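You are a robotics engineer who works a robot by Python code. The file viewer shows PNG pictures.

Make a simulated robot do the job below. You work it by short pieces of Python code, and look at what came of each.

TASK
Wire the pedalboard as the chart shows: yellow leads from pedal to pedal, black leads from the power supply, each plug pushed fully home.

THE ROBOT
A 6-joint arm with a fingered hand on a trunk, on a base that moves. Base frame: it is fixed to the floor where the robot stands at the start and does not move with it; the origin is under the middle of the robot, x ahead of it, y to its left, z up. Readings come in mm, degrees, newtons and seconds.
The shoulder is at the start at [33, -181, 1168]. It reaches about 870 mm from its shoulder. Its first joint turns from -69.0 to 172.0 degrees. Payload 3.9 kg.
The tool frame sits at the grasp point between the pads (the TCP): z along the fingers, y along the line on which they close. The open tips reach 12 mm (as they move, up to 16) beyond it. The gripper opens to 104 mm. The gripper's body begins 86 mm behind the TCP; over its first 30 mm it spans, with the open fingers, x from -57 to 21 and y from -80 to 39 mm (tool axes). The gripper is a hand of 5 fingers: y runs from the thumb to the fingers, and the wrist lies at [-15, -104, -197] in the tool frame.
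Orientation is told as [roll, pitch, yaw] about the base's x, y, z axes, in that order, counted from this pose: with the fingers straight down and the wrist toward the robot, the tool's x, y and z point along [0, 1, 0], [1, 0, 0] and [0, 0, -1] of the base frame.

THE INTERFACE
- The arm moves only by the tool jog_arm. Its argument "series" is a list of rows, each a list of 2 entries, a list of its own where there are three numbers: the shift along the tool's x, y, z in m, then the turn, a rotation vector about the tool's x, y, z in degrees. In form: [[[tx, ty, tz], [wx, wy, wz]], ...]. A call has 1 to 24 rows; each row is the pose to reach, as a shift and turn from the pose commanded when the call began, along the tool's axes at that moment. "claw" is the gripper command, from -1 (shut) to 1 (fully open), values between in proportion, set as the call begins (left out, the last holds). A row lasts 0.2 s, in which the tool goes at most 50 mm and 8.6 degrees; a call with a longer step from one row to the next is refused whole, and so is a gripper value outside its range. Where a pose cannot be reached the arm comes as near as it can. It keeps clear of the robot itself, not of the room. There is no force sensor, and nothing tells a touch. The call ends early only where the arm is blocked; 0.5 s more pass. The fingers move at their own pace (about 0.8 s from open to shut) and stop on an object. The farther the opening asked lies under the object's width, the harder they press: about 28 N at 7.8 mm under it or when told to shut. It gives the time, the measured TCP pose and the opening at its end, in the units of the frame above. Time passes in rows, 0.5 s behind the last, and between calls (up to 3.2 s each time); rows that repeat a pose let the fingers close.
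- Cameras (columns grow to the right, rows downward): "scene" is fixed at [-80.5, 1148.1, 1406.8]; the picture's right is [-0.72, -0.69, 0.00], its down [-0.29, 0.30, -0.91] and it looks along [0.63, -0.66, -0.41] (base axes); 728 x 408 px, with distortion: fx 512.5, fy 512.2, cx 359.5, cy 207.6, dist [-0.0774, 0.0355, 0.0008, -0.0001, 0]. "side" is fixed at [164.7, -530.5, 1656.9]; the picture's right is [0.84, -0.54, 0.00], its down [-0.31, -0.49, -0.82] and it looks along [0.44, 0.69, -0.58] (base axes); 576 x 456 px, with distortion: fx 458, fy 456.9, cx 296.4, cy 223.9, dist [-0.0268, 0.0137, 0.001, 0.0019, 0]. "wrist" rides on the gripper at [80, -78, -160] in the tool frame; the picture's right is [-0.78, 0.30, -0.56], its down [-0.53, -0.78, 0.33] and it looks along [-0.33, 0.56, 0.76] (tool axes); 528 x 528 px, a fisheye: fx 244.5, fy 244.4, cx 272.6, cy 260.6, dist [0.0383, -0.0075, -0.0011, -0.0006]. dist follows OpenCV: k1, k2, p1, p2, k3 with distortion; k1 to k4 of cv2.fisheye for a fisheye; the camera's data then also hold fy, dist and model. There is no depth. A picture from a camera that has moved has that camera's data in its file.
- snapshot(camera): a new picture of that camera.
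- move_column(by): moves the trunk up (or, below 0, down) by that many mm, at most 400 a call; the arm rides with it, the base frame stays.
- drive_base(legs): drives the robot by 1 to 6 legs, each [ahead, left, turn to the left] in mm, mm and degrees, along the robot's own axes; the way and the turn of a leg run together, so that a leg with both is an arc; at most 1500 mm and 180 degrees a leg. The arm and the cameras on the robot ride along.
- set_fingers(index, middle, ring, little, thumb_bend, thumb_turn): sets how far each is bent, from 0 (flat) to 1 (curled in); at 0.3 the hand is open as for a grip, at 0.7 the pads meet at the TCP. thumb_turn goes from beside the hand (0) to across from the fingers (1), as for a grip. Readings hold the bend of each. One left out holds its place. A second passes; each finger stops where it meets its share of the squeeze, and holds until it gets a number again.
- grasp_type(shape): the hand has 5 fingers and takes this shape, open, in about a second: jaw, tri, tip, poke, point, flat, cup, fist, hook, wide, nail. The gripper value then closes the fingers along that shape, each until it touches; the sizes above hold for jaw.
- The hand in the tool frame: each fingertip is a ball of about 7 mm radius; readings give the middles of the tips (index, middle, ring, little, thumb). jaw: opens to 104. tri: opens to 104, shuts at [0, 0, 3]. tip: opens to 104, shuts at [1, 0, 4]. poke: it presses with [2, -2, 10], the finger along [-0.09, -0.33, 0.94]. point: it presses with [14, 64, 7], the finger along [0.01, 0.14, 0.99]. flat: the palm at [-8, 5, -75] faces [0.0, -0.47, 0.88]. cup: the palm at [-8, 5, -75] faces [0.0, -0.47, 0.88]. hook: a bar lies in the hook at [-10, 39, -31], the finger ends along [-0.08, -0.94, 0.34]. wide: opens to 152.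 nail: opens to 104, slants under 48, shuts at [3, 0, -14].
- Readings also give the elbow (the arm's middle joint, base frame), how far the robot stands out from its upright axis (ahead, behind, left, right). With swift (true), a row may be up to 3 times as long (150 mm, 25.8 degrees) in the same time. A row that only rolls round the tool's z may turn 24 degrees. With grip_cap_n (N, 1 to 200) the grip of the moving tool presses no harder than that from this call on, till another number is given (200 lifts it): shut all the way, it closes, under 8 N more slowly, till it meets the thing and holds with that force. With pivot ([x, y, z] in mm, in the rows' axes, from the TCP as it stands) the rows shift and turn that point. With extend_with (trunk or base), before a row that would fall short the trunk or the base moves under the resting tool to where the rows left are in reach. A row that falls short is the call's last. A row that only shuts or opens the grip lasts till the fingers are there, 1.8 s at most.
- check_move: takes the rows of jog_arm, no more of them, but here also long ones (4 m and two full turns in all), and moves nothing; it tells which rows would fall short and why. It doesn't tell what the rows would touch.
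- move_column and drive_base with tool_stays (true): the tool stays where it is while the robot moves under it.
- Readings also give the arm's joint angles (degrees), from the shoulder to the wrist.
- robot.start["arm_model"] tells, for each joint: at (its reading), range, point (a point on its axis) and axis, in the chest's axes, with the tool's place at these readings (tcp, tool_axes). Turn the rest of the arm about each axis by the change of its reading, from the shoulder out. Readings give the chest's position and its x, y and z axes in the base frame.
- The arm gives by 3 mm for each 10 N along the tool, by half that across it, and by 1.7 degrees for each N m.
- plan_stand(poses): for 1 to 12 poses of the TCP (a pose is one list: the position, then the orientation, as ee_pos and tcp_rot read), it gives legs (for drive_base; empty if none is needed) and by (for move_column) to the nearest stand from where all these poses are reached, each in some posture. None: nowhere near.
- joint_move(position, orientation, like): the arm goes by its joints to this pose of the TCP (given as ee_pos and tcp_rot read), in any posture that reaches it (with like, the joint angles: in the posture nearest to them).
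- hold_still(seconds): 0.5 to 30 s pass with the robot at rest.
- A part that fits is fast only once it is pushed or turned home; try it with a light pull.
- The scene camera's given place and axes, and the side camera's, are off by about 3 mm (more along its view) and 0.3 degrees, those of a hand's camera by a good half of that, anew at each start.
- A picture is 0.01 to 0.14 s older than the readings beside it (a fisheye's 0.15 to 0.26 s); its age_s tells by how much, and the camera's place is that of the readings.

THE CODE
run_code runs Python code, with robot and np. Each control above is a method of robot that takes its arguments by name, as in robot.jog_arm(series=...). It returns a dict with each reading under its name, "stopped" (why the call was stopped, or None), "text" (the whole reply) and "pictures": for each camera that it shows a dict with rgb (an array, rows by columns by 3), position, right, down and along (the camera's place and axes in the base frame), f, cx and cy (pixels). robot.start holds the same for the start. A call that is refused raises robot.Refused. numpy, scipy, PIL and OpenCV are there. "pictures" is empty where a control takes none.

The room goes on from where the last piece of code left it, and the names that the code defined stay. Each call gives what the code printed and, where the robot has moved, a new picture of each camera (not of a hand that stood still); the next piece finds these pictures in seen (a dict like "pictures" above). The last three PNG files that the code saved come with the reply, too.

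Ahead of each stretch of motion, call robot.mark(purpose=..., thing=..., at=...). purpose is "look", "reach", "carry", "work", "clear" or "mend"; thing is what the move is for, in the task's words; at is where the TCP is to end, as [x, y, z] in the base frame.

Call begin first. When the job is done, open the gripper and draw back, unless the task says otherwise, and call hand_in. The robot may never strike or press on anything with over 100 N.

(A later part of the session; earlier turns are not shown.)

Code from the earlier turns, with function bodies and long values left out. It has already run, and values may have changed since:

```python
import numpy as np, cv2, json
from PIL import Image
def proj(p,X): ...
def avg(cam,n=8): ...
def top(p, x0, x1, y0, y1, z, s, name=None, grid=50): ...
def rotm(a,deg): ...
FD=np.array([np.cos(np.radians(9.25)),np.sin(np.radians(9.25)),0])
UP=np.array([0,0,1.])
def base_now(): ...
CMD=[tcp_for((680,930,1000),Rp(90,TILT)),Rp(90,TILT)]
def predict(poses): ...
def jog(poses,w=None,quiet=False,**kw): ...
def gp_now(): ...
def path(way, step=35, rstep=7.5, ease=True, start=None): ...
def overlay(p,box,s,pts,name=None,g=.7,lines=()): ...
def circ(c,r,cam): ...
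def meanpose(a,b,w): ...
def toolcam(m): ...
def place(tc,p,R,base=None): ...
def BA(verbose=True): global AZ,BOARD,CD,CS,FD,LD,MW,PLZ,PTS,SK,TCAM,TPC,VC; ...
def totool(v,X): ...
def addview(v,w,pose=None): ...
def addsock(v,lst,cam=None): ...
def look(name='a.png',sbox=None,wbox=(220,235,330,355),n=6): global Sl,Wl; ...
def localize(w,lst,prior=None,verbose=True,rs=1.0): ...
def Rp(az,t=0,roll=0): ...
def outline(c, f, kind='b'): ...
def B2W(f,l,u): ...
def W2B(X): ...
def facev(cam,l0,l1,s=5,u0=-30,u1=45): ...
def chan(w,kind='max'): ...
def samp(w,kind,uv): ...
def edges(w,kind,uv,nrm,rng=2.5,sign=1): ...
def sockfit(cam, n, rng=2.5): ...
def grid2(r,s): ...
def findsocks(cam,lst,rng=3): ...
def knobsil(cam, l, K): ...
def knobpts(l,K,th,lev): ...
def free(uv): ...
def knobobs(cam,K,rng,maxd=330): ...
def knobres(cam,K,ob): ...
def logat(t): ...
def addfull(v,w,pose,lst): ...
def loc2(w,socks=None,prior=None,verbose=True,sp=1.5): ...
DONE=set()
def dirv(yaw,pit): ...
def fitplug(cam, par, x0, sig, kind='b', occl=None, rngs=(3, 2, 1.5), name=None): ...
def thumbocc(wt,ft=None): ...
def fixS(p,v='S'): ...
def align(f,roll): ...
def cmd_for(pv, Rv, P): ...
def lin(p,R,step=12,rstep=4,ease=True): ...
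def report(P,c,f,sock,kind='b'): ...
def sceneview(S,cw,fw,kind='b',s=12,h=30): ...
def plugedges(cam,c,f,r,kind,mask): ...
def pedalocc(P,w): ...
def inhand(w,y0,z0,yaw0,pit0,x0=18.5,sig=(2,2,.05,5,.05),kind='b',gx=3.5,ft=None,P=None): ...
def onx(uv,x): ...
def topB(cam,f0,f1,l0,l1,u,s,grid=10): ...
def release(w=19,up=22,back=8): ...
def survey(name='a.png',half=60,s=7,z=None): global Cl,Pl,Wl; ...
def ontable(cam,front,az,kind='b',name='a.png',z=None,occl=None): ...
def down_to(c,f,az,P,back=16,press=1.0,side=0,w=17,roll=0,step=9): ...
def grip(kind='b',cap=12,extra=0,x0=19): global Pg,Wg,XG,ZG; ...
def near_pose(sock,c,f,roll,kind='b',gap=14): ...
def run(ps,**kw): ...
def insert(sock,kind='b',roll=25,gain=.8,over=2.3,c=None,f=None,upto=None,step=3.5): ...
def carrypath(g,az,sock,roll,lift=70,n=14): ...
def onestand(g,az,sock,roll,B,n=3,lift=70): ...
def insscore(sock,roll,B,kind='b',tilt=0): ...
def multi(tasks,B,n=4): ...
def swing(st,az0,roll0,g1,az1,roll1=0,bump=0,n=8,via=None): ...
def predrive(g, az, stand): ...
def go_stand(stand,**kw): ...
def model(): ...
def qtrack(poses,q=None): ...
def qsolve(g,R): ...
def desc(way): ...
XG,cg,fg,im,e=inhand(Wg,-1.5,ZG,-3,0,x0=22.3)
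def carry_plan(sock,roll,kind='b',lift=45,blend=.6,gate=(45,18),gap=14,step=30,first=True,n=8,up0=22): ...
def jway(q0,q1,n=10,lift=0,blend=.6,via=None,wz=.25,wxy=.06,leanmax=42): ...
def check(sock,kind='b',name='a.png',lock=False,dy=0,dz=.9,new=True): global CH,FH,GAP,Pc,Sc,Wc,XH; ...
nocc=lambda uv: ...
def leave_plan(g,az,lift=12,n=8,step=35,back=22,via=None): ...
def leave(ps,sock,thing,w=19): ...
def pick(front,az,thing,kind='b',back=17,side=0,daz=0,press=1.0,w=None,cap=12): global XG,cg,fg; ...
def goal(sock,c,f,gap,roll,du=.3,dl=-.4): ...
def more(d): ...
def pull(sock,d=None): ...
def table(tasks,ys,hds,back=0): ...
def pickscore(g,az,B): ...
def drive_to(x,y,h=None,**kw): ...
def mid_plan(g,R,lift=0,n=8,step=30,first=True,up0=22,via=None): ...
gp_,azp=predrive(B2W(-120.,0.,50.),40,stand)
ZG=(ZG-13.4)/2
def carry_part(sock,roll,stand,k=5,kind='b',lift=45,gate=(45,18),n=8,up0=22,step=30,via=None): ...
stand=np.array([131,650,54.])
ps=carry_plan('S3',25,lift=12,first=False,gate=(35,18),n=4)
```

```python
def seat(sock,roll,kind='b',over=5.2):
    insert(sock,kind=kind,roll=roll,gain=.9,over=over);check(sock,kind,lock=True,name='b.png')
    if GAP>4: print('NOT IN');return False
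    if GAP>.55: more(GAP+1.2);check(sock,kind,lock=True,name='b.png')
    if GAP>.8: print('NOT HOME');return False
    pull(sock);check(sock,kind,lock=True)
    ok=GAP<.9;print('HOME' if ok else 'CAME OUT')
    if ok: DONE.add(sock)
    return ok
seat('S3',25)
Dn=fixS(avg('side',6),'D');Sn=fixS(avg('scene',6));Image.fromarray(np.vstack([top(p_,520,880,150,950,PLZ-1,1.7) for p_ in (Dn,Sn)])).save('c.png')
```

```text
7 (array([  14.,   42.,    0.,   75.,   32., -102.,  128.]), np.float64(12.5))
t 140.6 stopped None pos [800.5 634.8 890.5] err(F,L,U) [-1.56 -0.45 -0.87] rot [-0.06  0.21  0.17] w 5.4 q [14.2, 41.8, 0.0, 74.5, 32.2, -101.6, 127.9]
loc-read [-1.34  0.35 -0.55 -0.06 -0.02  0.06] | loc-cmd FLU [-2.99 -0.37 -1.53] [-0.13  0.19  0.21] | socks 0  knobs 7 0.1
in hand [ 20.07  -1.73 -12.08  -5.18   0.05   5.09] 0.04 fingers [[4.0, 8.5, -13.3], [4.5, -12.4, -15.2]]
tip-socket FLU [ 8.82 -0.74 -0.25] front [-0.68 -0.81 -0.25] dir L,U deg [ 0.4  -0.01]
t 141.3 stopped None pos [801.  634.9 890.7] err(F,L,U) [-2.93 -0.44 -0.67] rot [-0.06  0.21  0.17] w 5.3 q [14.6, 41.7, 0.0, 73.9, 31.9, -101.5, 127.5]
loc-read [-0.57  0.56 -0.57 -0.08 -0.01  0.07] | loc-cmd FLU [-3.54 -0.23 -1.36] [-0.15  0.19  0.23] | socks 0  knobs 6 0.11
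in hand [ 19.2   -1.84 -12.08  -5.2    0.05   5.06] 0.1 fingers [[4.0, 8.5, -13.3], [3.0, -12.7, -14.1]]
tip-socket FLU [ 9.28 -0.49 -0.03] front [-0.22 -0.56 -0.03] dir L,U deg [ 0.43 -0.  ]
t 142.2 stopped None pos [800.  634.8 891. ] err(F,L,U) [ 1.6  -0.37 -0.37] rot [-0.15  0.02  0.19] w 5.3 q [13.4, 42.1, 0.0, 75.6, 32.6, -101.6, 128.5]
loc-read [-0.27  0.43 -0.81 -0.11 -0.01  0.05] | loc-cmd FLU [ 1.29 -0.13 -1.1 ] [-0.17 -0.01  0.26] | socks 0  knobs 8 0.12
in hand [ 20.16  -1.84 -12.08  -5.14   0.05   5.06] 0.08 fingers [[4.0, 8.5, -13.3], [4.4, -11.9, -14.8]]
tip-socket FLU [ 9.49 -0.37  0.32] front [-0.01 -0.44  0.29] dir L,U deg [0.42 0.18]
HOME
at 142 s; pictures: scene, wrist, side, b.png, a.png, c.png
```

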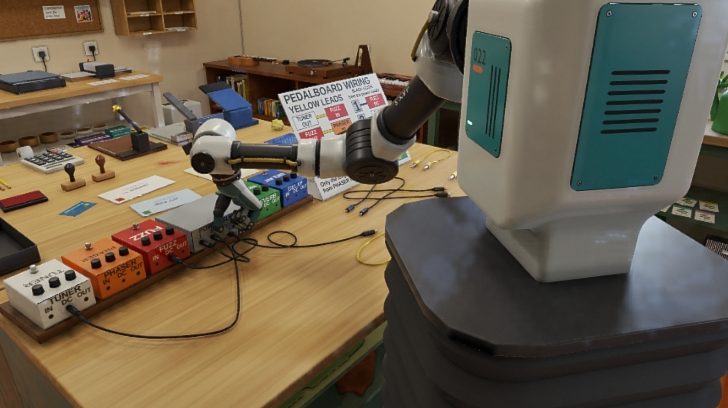

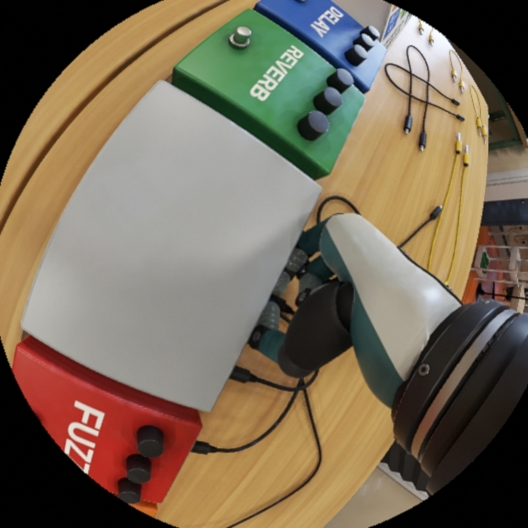

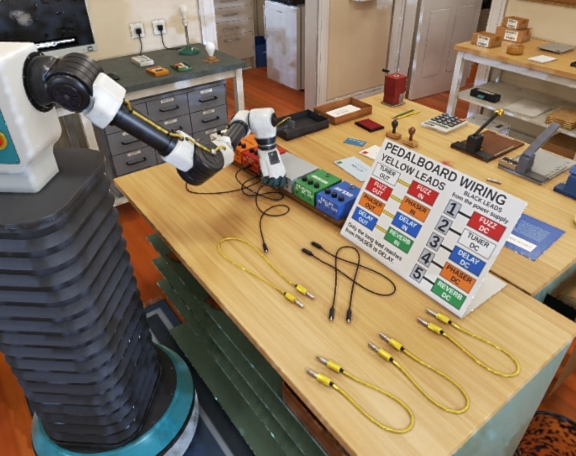

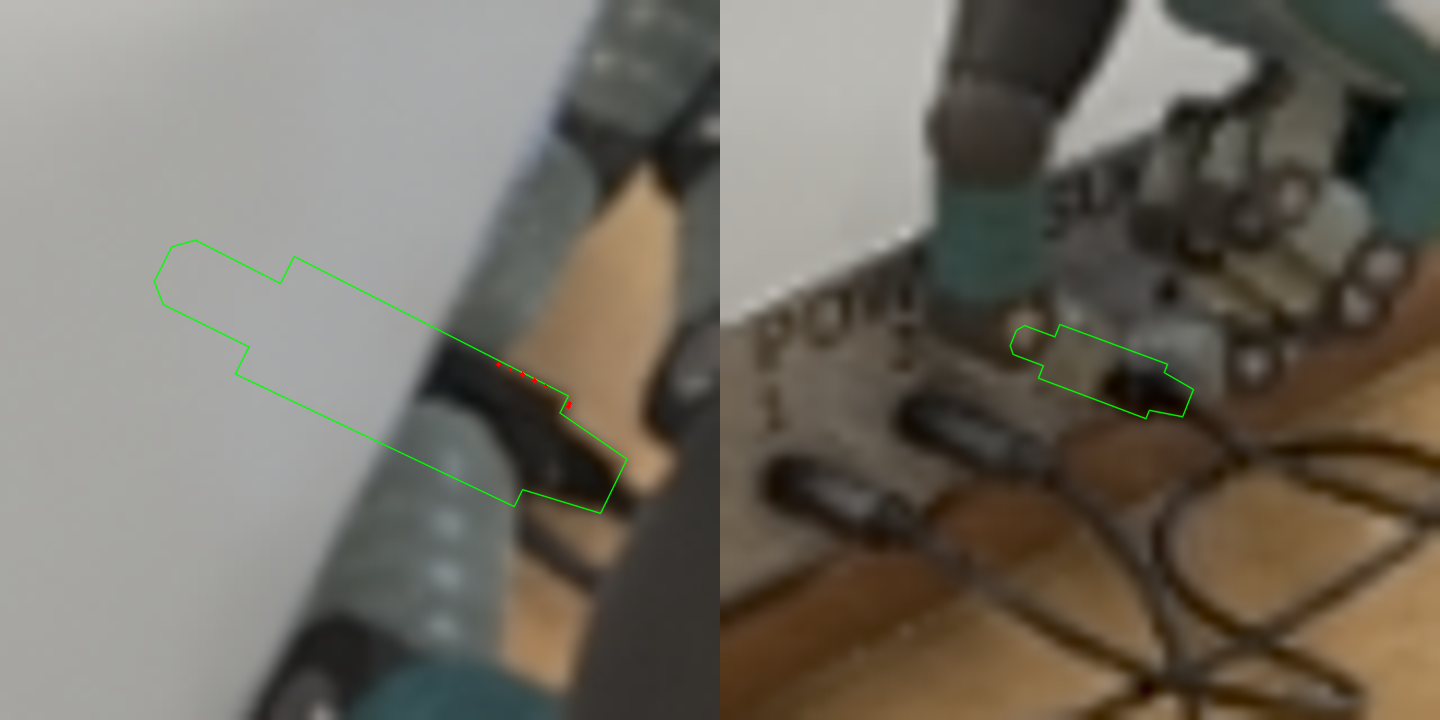

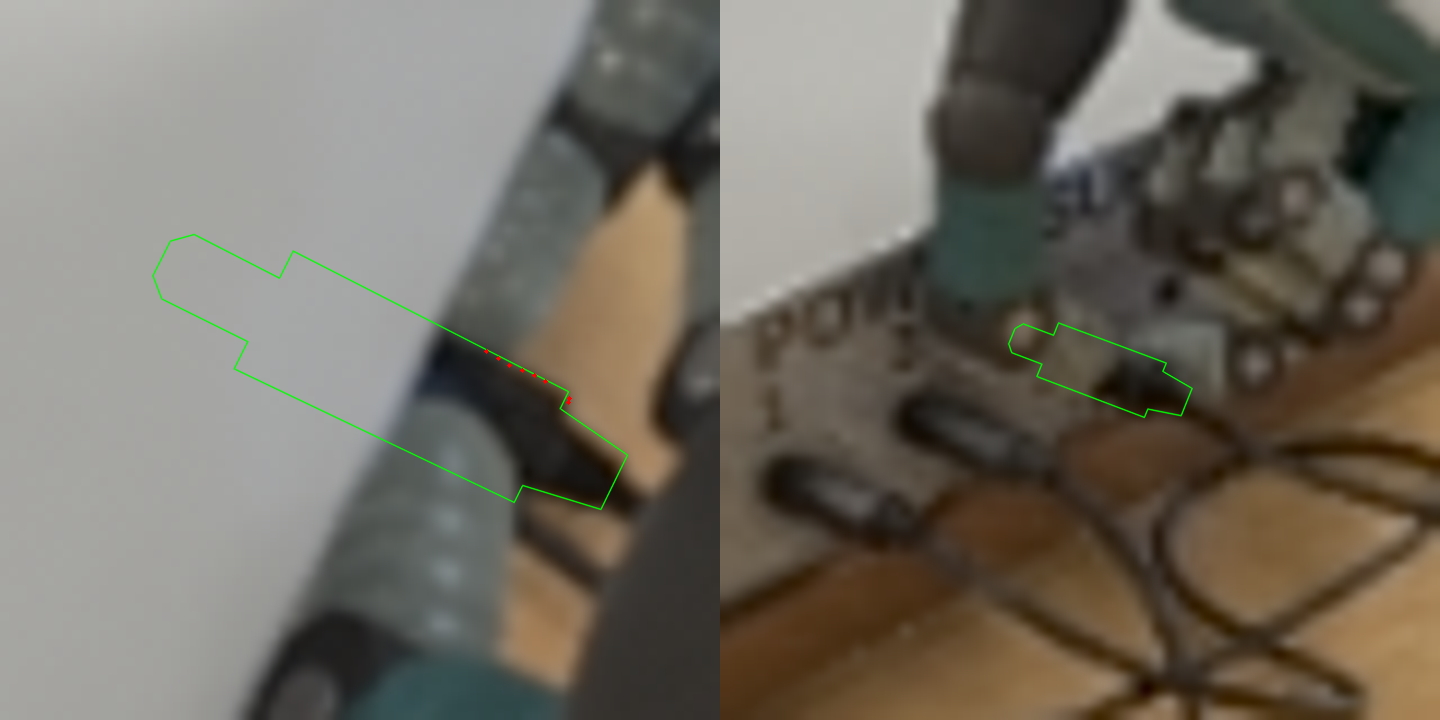

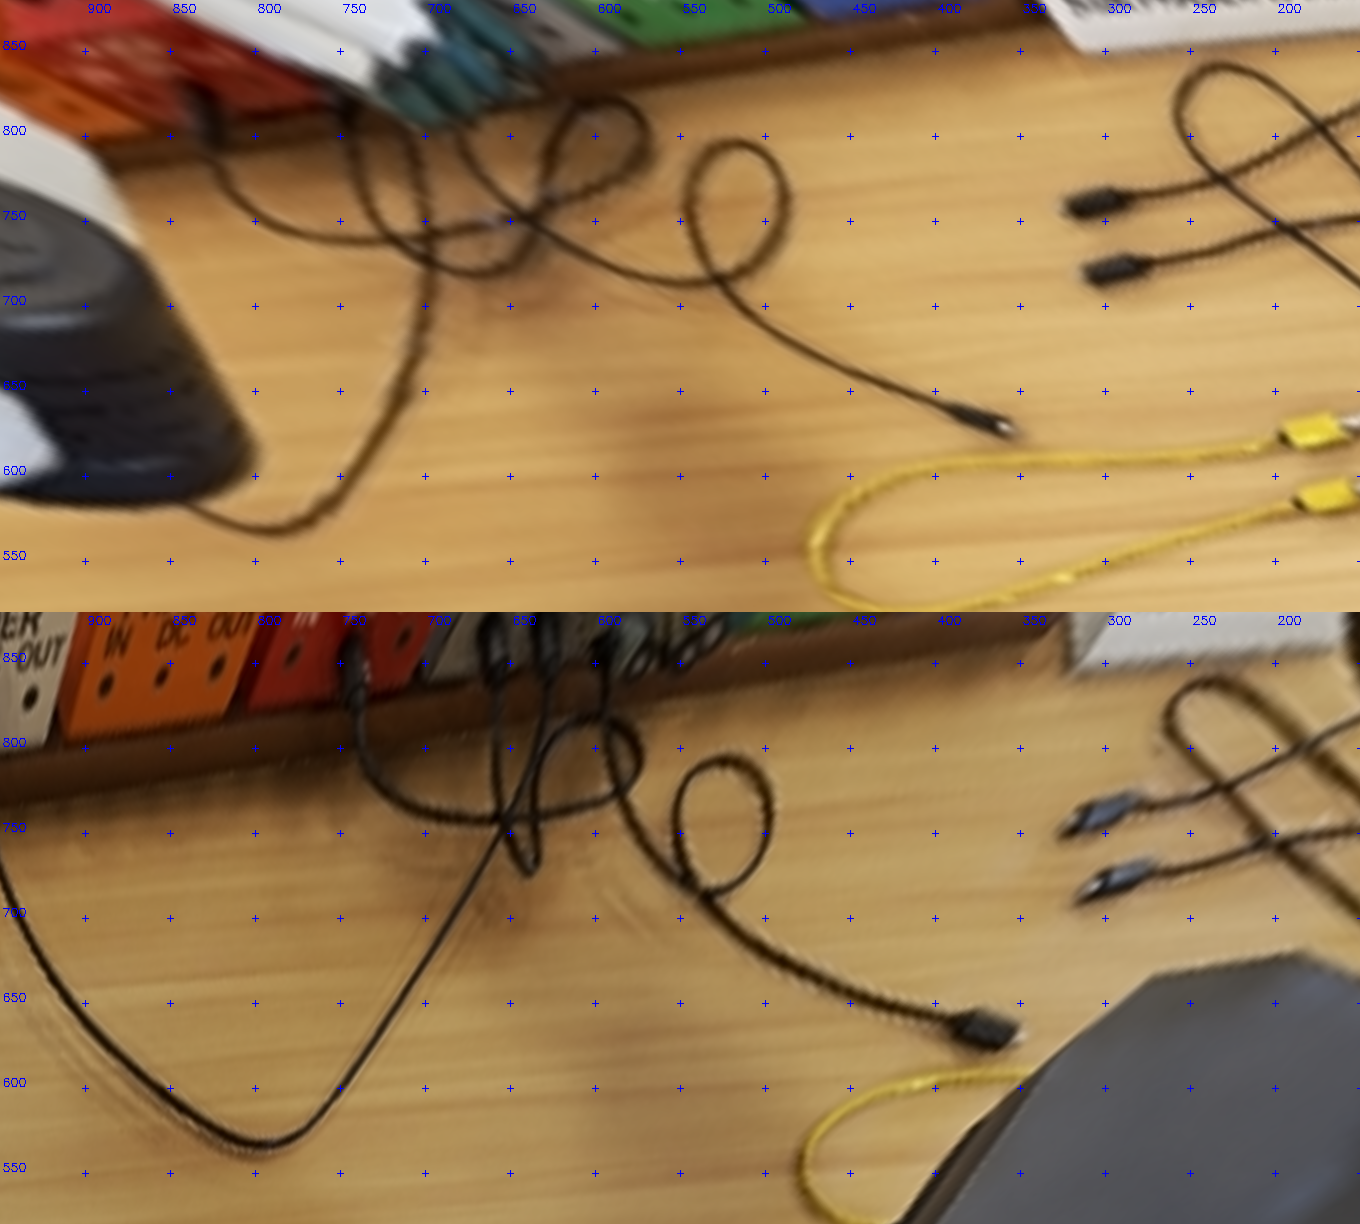

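```python
cC2,fC2,azC2=ontable(Dn,(629,364),252,name=None,occl=nocc)
table([(cC2-17*fC2,azC2),('D_dc',25),('D_dc',10),((757,302,867),100),((718,292,867),100),((670,45,867),225),((640,72,867),225)],range(300,601,50),(45,50,55,60))
```

```text
on table [628.14 358.77 252.75   5.47] 0.07
      45 50 55 60 |  45 50 55 60 |  45 50 55 60 |  45 50 55 60 |  45 50 55 60 |  45 50 55 60 |  45 50 55 60
 300   .  0  9 19 |   8  6  6  8 |   .  4  2  0 |  40 36 26  0 |  32 30 21  . |   6  .  .  . |   .  .  .  .
 350   .  6 15 22 |   7  7  9 15 |   6  3  1  1 |  36 25  .  . |  30 17  .  . |   8  .  .  . |   .  .  .  .
 400   2 12 23 11 |   8  9 15 18 |   5  3  2  5 |  26  .  .  . |  15  .  .  . |  11  9  .  . |   .  .  .  .
 450   8 18 14  . |  10 15 20  . |   5  4  6 14 |   1  .  .  . |   .  .  .  . |   .  .  .  . |   8  .  .  .
 500  13 17  .  . |  15 23  2  . |   7  8 15  0 |   .  .  .  . |   .  .  .  . |   .  .  .  . |   .  .  .  .
 550  17  7  .  . |  23 14  .  . |  11 15 11  . |   .  .  .  . |   .  .  .  . |   .  .  .  . |   .  .  .  .
 600  15  .  .  . |  20  .  .  . |  17 17  .  . |   .  .  .  . |   .  .  .  . |   .  .  .  . |   .  .  .  .
at 142 s; pictures: none, as the robot has not moved
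```

```python
def transit(sock,stand,g,az,thing,h=50,w=18,lift=15,via=None):
    gh=np.array(g,float)+UP*h
    gp_,azp=predrive(gh,az,stand) if stand is not None else (gh,az);print(gp_,azp)
    ps=leave_plan(gp_,azp,lift=lift,via=via);assert predict(ps)[1]>5
    k=24 if len(ps)>28 else len(ps)
    robot.mark(purpose='clear',thing='plug in '+sock,at=[float(v) for v in ps[min(k,len(ps))-1][0]]) if k<len(ps) else robot.mark(purpose='reach',thing=thing,at=[float(v) for v in gh])
    if k<len(ps):
        jog(ps[:k],w=w,quiet=True);robot.mark(purpose='reach',thing=thing,at=[float(v) for v in gh]);run(ps[k:])
    else: run(ps,w=w)
    if stand is not None: go_stand(stand)
    print(gp_now());survey()
transit('power supply 3',np.array([146,475,50.]),cC2-17*fC2,azC2,'other plug of the third black lead')
```

```text
[622.62 585.17 916.98] 257.1464912203493
   [758. 623. 942.] FLU [-63.  -2.  40.] az 37 lean 31 xz -0.11
   [737. 621. 944.] FLU [-84.  -1.  42.] az 70 lean 38 xz -0.11
   [716. 614. 945.] FLU [-106.   -4.   44.] az 103 lean 42 xz -0.02
   [696. 606. 944.] FLU [-127.   -9.   42.] az 134 lean 43 xz 0.13
   [678. 596. 940.] FLU [-146.  -16.   38.] az 166 lean 39 xz 0.26
   [662. 588. 933.] FLU [-163.  -21.   31.] az 199 lean 30 xz 0.31
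   [645. 584. 925.] FLU [-181.  -22.   23.] az 231 lean 17 xz 0.23
   [623. 585. 917.] FLU [-203.  -17.   15.] az 257 lean 0 xz 0.0
39 (array([ -18.,   68.,    0.,  100.,  101.,  -87., -109.]), np.float64(10.8)) 20.420699847474236
15 (array([ -17.,   68.,    0.,  100.,  101.,  -87., -109.]), np.float64(20.0))
t 151.6 stopped None pos [622.6 586.7 903.7] err(F,L,U) [-0.17 -2.11 -0.28] rot [0.02 0.1  0.05] w 18.1 q [-18.3, 69.0, 0.0, 99.9, 102.0, -86.3, -109.2]
{'time': 154.0, 'stopped': None, 'ee_pos': [628.8, 373.6, 902.1], 'tcp_rot': [0.1, -0.1, 162.5], 'width': 18.1, 'joint angles': [-18.3, 68.9, 0.0, 99.9, 102.0, -86.3, -109.1], 'robot x, y, heading': [145.5, 473.8, 49.8]}
cmd-read [1.28 0.71 0.63]
[629.99 370.68 915.73]
loc-read [-1.43  0.82 -0.01 -0.05 -0.01  0.17] | loc-cmd FLU [-1.82  1.1   0.67] [-0.12  0.02  0.17] | socks 3 0.19 knobs 0
at 154 s; pictures: scene, wrist, side, a.png
```

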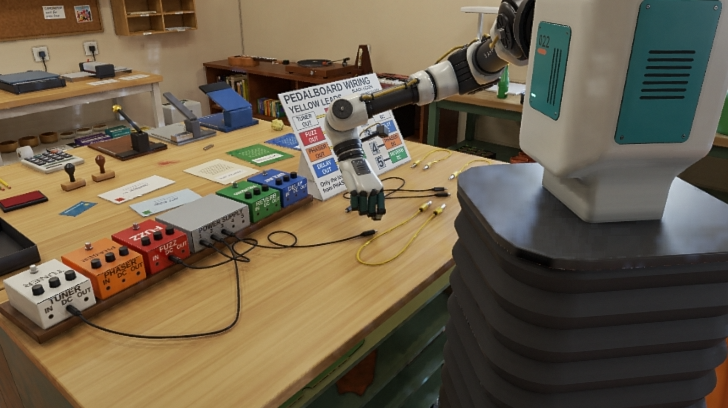

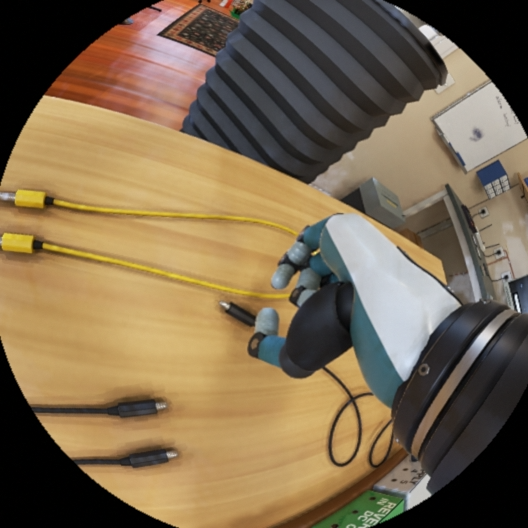

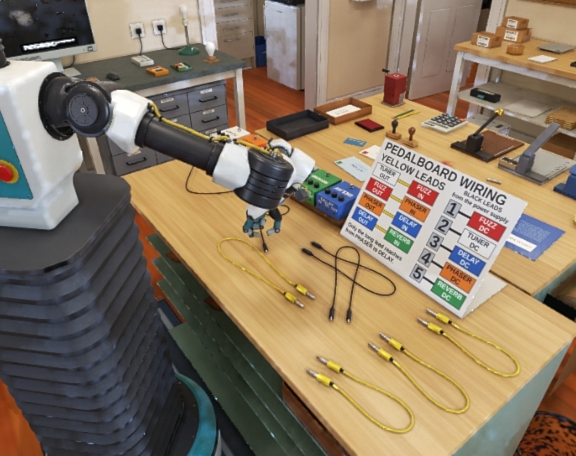

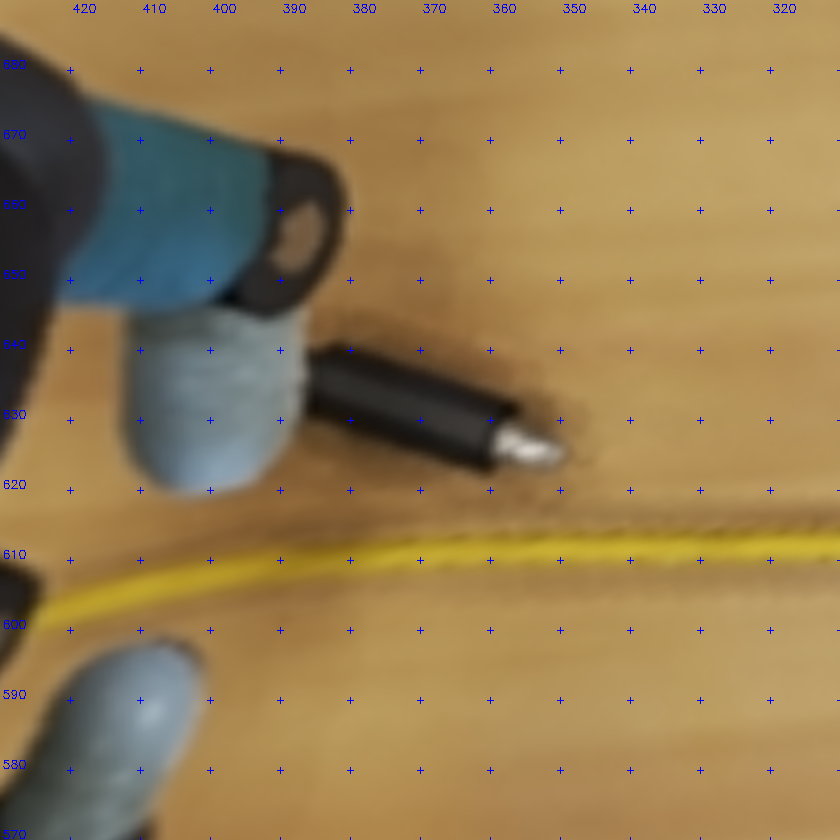

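```python
import inspect
pick((627.5,358.5),252.5,'other plug of the third black lead',w=15)
print(XG,ZG)
```

```text
on table [627.44 358.46 251.74   5.45] 0.07
6 (array([ -10.,   55.,    0.,   91.,   89.,  -94., -113.]), np.float64(20.7))
t 155.7 stopped None pos [632.8 377.8 852.9] err(F,L,U) [-2.    0.67 -0.03] rot [-0.22  0.05  0.03] w 15.5 q [-11.1, 55.4, 0.0, 91.7, 89.3, -93.8, -112.3]
before closing [ 19.69  -1.67 -13.    -0.02  -0.     5.55] [632.8 377.8 852.9]
t 157.4 stopped None pos [633.2 377.6 853.2] err(F,L,U) [-1.64  0.41  0.27] rot [-0.18  0.15  0.03] w 6.8 q [-11.0, 55.4, 0.0, 91.5, 89.4, -93.9, -112.4]
[[3.5, 9.6, -14.3], [3.1, -11.3, -15.7]]
loc-read [-0.59  0.48  0.27  0.   -0.02  0.04] | loc-cmd FLU [-2.07  1.1   0.93] [-0.19  0.13  0.06] | socks 1 0.0 knobs 0 
in hand [ 20.4   -0.84 -13.12  -0.77  -0.     5.66] 0.09
[ 20.4   -0.84 -13.12  -0.77  -0.     5.66] -13.116702457384918
at 157 s; pictures: scene, wrist, side, b.png, a.png
```

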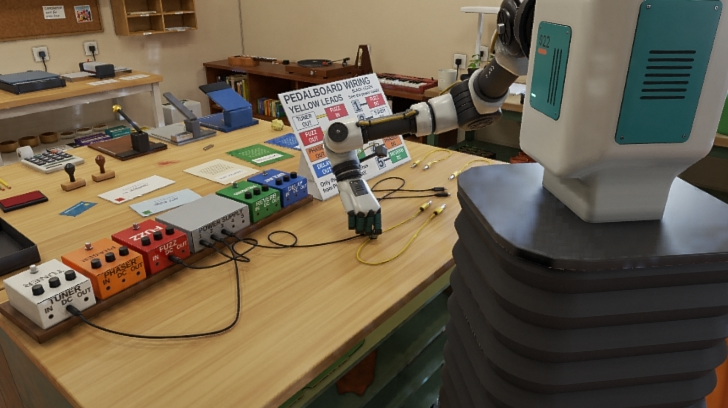

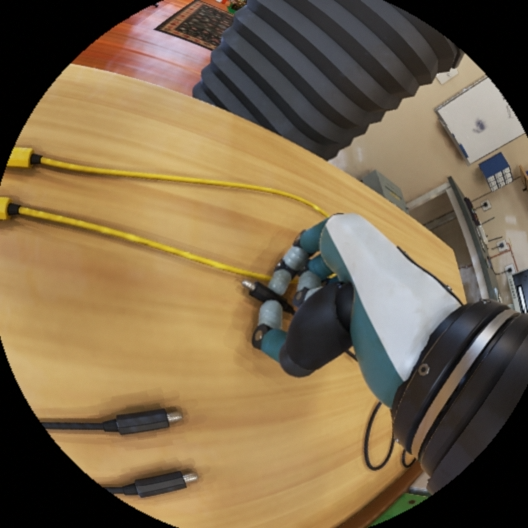

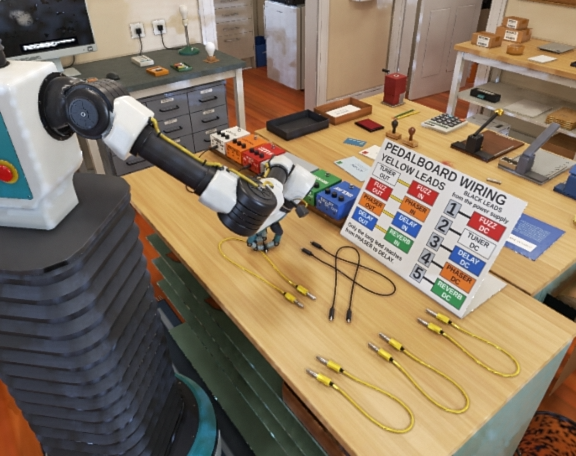

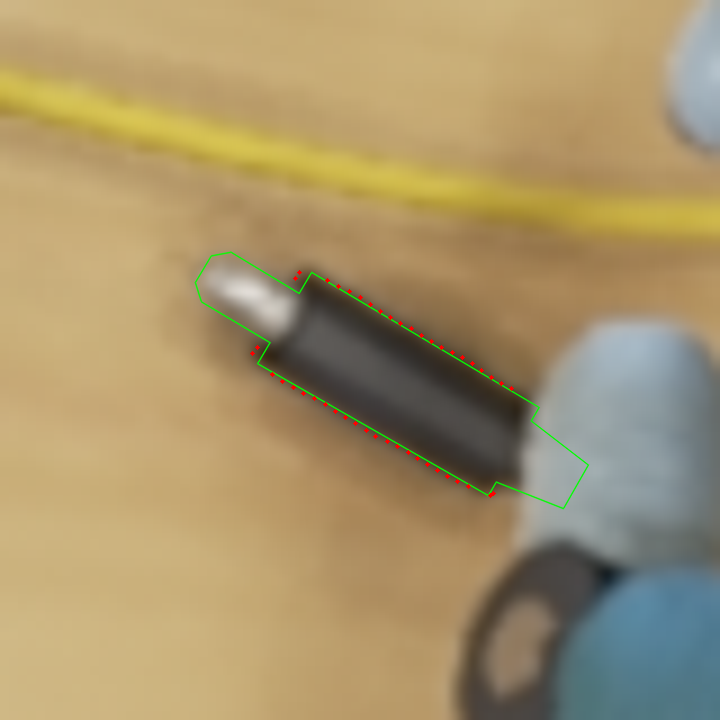

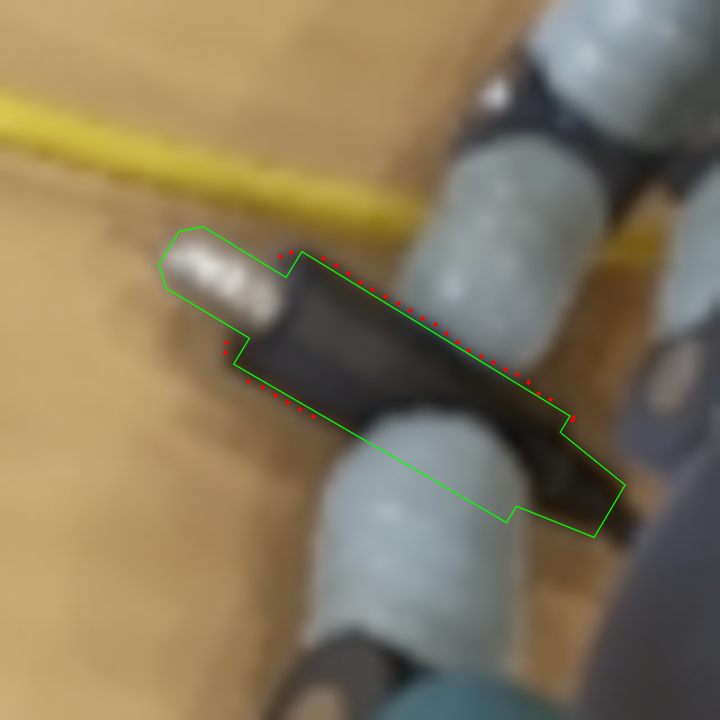

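```python
ZG=(ZG-13.4)/2
ps=carry_plan('D_dc',25,lift=65,gate=(40,22))
```

```text
[660. 371. 916.] FLU [-201. -234.   14.] az 228 lean 17 xz 0.23
   [679. 373. 942.] FLU [-182. -236.   40.] az 198 lean 31 xz 0.3
   [695. 378. 961.] FLU [-165. -234.   60.] az 167 lean 39 xz 0.23
   [712. 385. 971.] FLU [-147. -230.   69.] az 136 lean 43 xz 0.09
   [730. 390. 970.] FLU [-129. -228.   68.] az 105 lean 41 xz -0.05
   [749. 392. 960.] FLU [-109. -228.   58.] az 73 lean 36 xz -0.12
   [767. 391. 943.] FLU [ -92. -233.   42.] az 40 lean 29 xz -0.1
   [780. 383. 924.] FLU [ -80. -242.   22.] az 9 lean 25 xz -0.01
   [819. 390. 902.] FLU [ -40. -242.    0.] az 9 lean 25 xz -0.01
36 (array([ 10.,  45.,   0.,  78.,  34., -98., 122.]), np.float64(16.5)) home [(array([ 18.93,  42.01,   0.  ,  66.38,  28.35, -96.25, 115.01]), np.float64(18.75042064678526))]
at 157 s; pictures: none, as the robot has not moved
```

```python
robot.mark(purpose='carry',thing='third black lead to DELAY DC',at=[float(v) for v in ps[-1][0]])
run(ps);check('D_dc')
```

```text
36 (array([ 10.,  45.,   0.,  78.,  34., -98., 122.]), np.float64(16.5))
t 165.6 stopped None pos [814.5 394.6 888.6] err(F,L,U) [-0.44  1.08 -1.11] rot [-0.12  0.11  0.04] w 6.4 q [10.0, 44.6, 0.0, 77.3, 33.5, -97.5, 121.5]
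loc-read [ 0.8   0.24 -0.45 -0.14  0.02  0.04] | loc-cmd FLU [-0.03  0.62 -0.62] [-0.2   0.09  0.1 ] | socks 0  knobs 6 0.22
in hand [ 20.53  -0.85 -12.56  -2.34   0.8    5.66] 0.16 fingers [[4.3, 9.8, -12.7], [3.1, -11.3, -15.7]]
tip-socket FLU [-13.89   1.36  -0.89] front [-23.38   1.06  -0.86] dir L,U deg [ 1.85 -0.19]
at 166 s; pictures: scene, wrist, side, a.png
```

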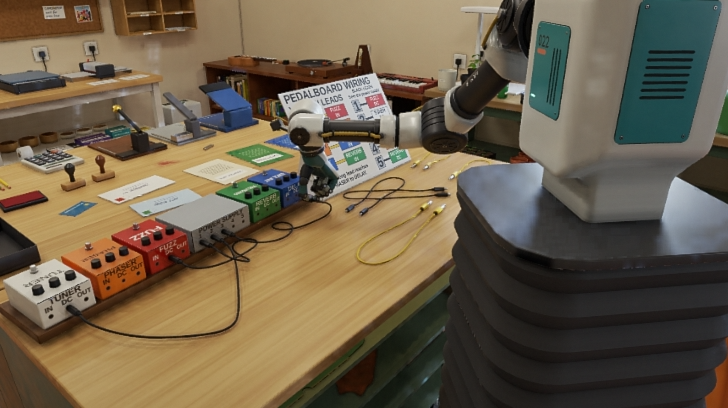

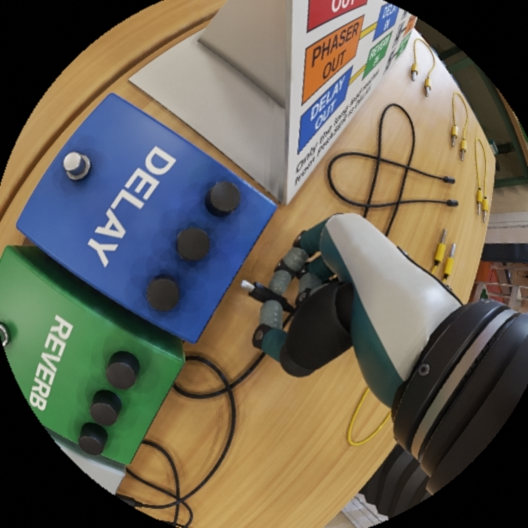

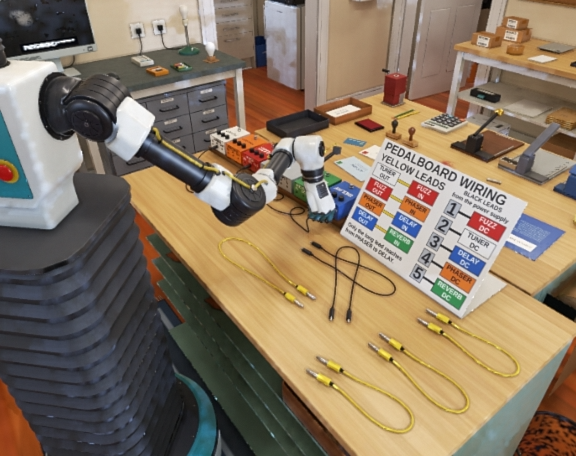

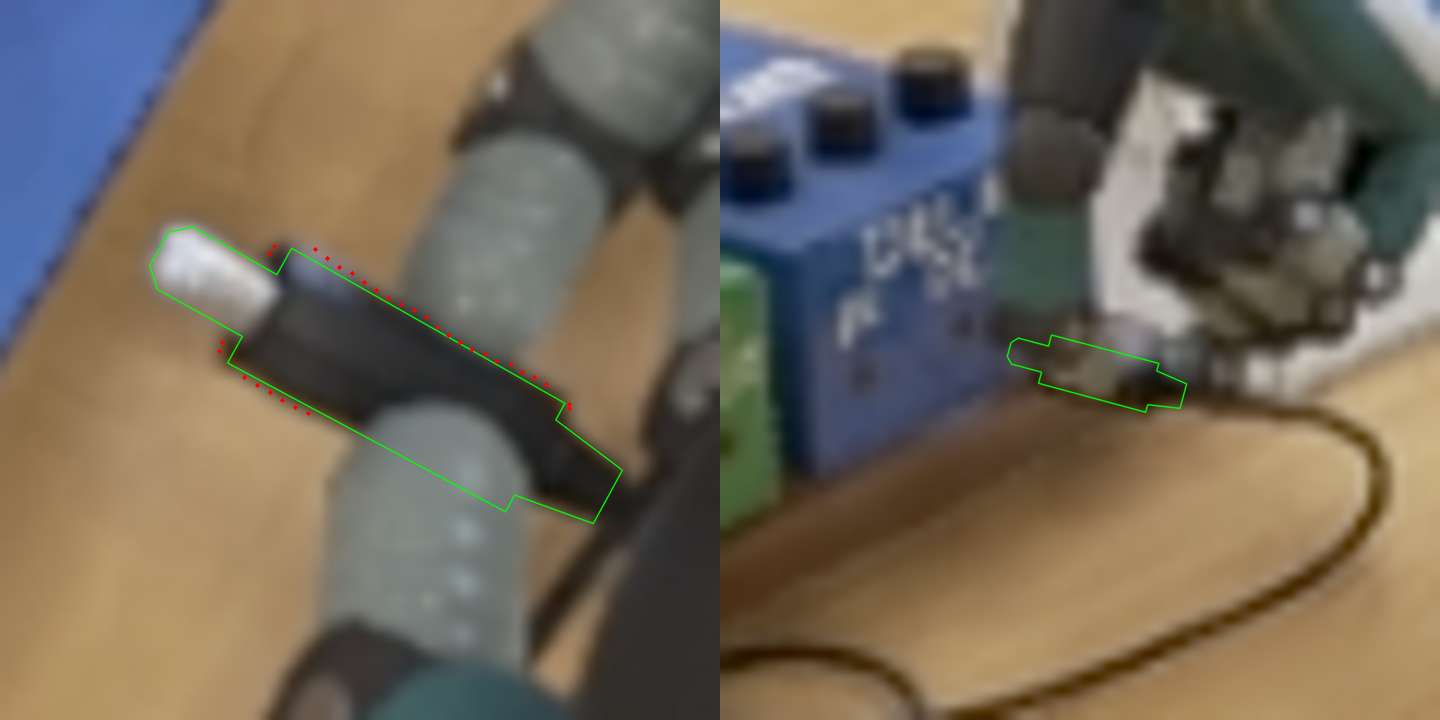

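```python
print({k:W2B(v).round(1).tolist() for k,v in SK.items()})
```

```text
{'T_in': [-0.0, 377.0, 0.0], 'T_dc': [0.0, 346.0, 0.0], 'T_out': [0.0, 315.0, 0.0], 'P_in': [-0.0, 273.0, 0.0], 'P_dc': [-0.0, 242.0, 0.0], 'P_out': [-0.0, 211.0, 0.0], 'F_in': [0.0, 169.0, 0.0], 'F_dc': [0.0, 138.0, 0.0], 'F_out': [-0.0, 107.0, 0.0], 'R_in': [0.0, -107.0, 0.0], 'R_dc': [-0.0, -138.0, 0.0], 'R_out': [-0.0, -169.0, 0.0], 'D_in': [0.0, -211.0, 0.0], 'D_dc': [0.0, -242.0, 0.0], 'D_out': [0.0, -273.0, 0.0], 'S1': [0.0, 60.0, 0.0], 'S2': [-0.0, 30.0, 0.0], 'S3': [0.0, 0.0, 0.0], 'S4': [0.0, -30.0, 0.0], 'S5': [-0.0, -60.0, 0.0]}
at 166 s; pictures: none, as the robot has not moved
```

```python
u=proj(Sc,SK['D_in'])[0].round().astype(int)
im=overlay(Sc,(u[0]-70,u[1]-30,u[0]+35,u[1]+35),12,[SK[n] for n in ['R_in','R_dc','R_out','D_in','D_dc','D_out']],'a.png',g=.55)
for n in ['R_in','R_dc','R_out','D_in','D_dc']:
    print(n,proj(Sc,SK[n]))
print(findsocks(Sc,['R_in','R_dc','R_out','D_in','D_dc'],2))
```

```text
R_in [[257.61 213.63]]
R_dc [[266.91 209.06]]
R_out [[275.87 204.65]]
D_in [[287.5  198.94]]
D_dc [[295.73 194.9 ]]
[('R_in', array([257.64, 213.57]), np.float64(0.9823693234966895)), ('R_dc', array([266.82, 209.06]), np.float64(0.9789352381377767)), ('R_out', array([275.93, 204.59]), np.float64(0.9804899974155714)), ('D_in', array([287.38, 198.88]), np.float64(0.9505193457142346)), ('D_dc', array([295.82, 194.74]), np.float64(0.8136383679345023))]
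at 166 s; pictures: a.png
```

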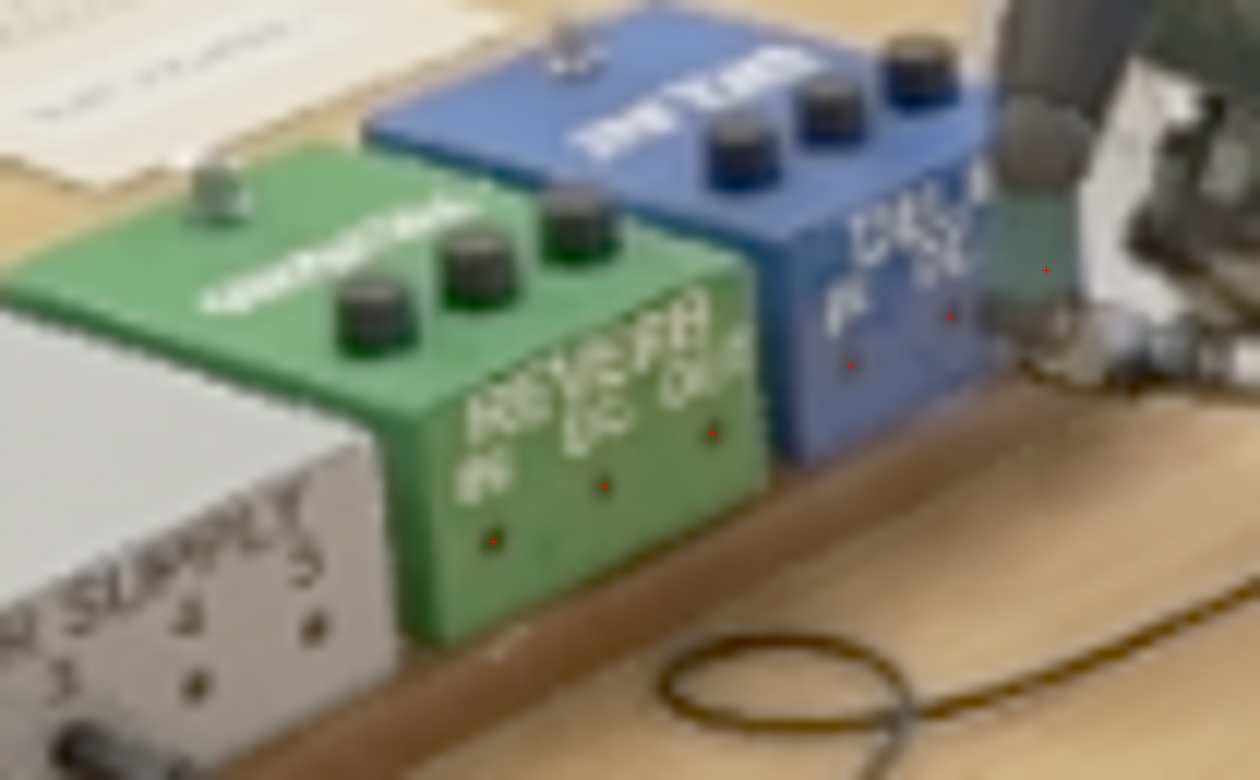

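```python
seat('D_dc',25)
```

```text
7 (array([ 19.,  42.,   0.,  67.,  29., -96., 117.]), np.float64(17.7))
t 167.3 stopped None pos [840.3 398.  890.9] err(F,L,U) [-3.17  0.97  0.19] rot [-0.22  0.44  0.1 ] w 5.7 q [18.9, 41.7, 0.0, 66.3, 28.4, -96.6, 116.6]
loc-read [-0.78 -0.39  0.07 -0.22  0.05 -0.  ] | loc-cmd FLU [-4.51  0.84  0.41] [-0.37  0.47  0.07] | socks 0  knobs 6 0.14
in hand [ 18.96  -0.17 -12.57  -2.8    0.8    5.23] 0.13 fingers [[4.3, 9.8, -12.7], [0.1, -9.7, -16.0]]
tip-socket FLU [ 8.7  -0.44  0.81] front [-0.8  -0.54  0.85] dir L,U deg [ 0.58 -0.23]
t 168.0 stopped None pos [840.5 397.5 889.6] err(F,L,U) [-5.05  0.44 -1.11] rot [-0.31  0.34  0.05] w 5.7 q [19.3, 41.6, 0.0, 65.6, 28.1, -96.4, 116.2]
loc-read [-0.6   0.28  0.84 -0.16  0.03  0.05] | loc-cmd FLU [-4.57  0.93  0.28] [-0.42  0.44  0.07] | socks 0  knobs 6 0.17
in hand [ 18.07  -0.18 -12.57  -2.68   0.8    5.25] 0.07 fingers [[4.3, 9.8, -12.7], [0.1, -9.7, -16.0]]
tip-socket FLU [ 9.75 -0.37  0.69] front [ 0.25 -0.45  0.74] dir L,U deg [ 0.47 -0.26]
t 168.7 stopped None pos [839.  398.  890.8] err(F,L,U) [0.12 1.17 0.09] rot [-0.27  0.07  0.13] w 6.0 q [17.8, 42.0, 0.0, 67.8, 28.8, -96.7, 117.5]
loc-read [ 0.58  0.17  0.08 -0.17  0.05 -0.01] | loc-cmd FLU [1.33 1.   0.36] [-0.41  0.17  0.08] | socks 0  knobs 5 0.16
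in hand [ 18.94  -0.27 -12.57  -2.8    0.8    5.22] 0.14 fingers [[4.3, 9.8, -12.7], [2.7, -11.6, -15.7]]
tip-socket FLU [ 9.89 -0.16  0.96] front [ 0.39 -0.25  0.95] dir L,U deg [0.59 0.05]
HOME
at 169 s; pictures: scene, wrist, side, b.png, a.png
```

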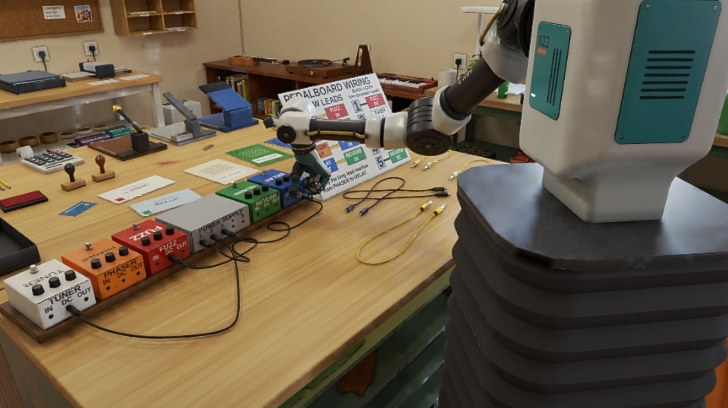

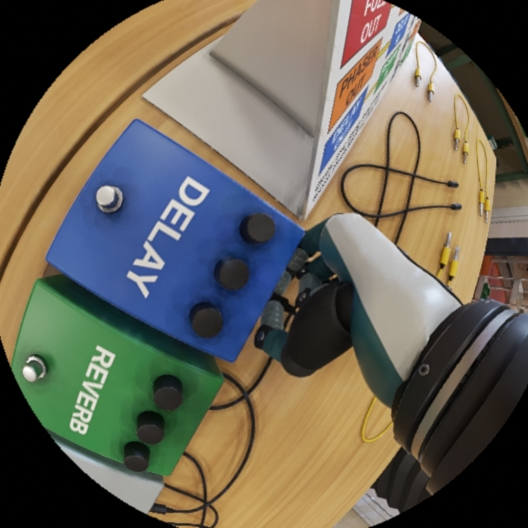

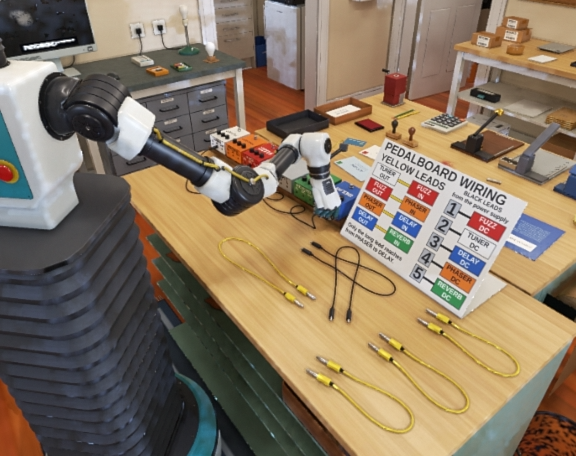

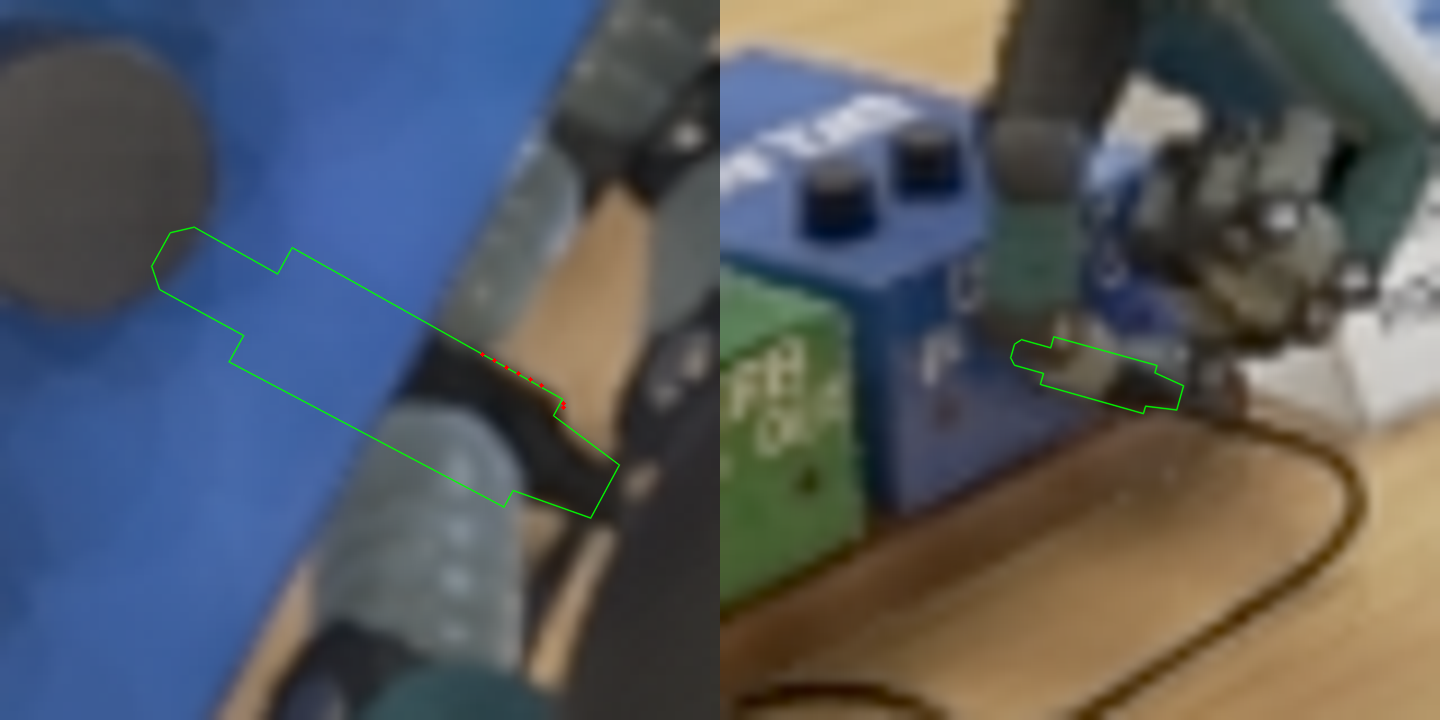

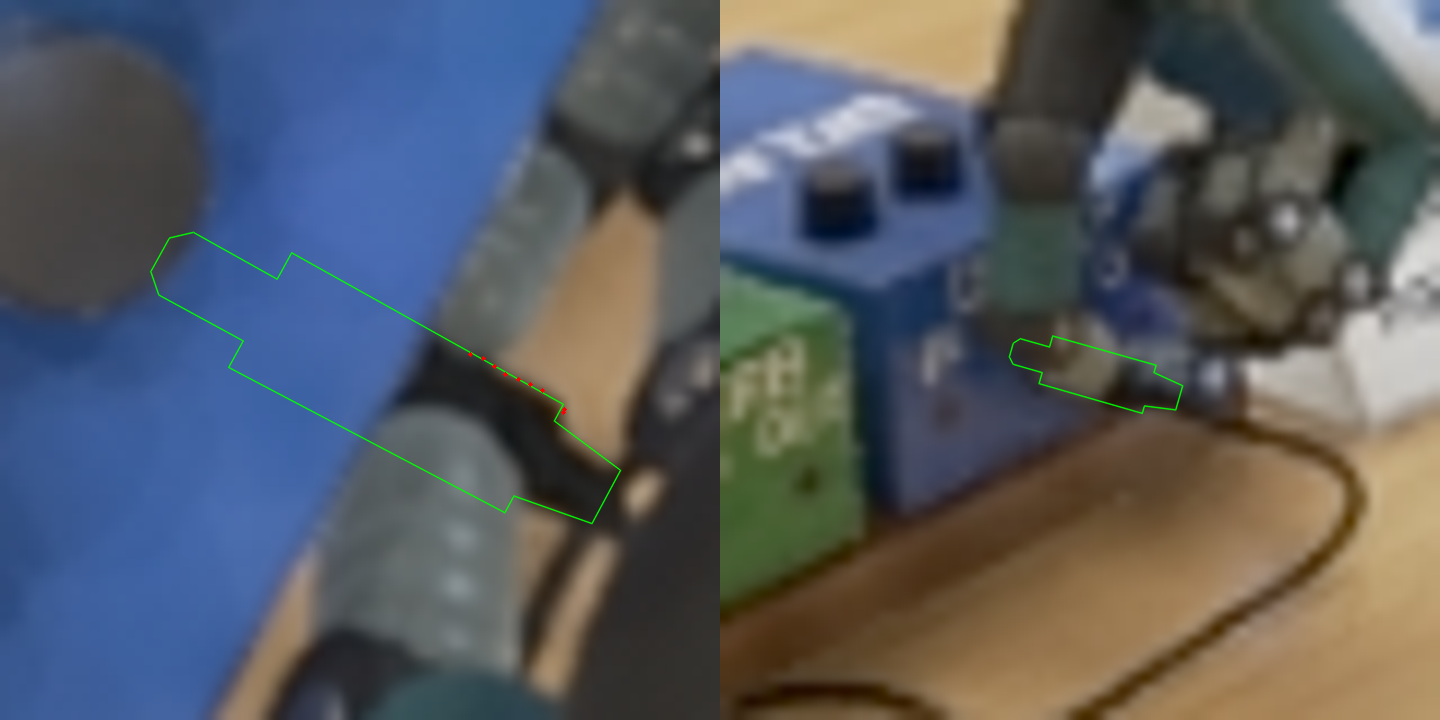

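```python
Cw=place(TCAM,*Pc,Wc);Dv=fixS(avg('side',6),'D')
a=top(Cw,600,880,0,340,864,3,'a.png',grid=20);b=top(Dv,600,880,0,340,864,3,'b.png',grid=20)
```

```text
at 169 s; pictures: a.png, b.png
```

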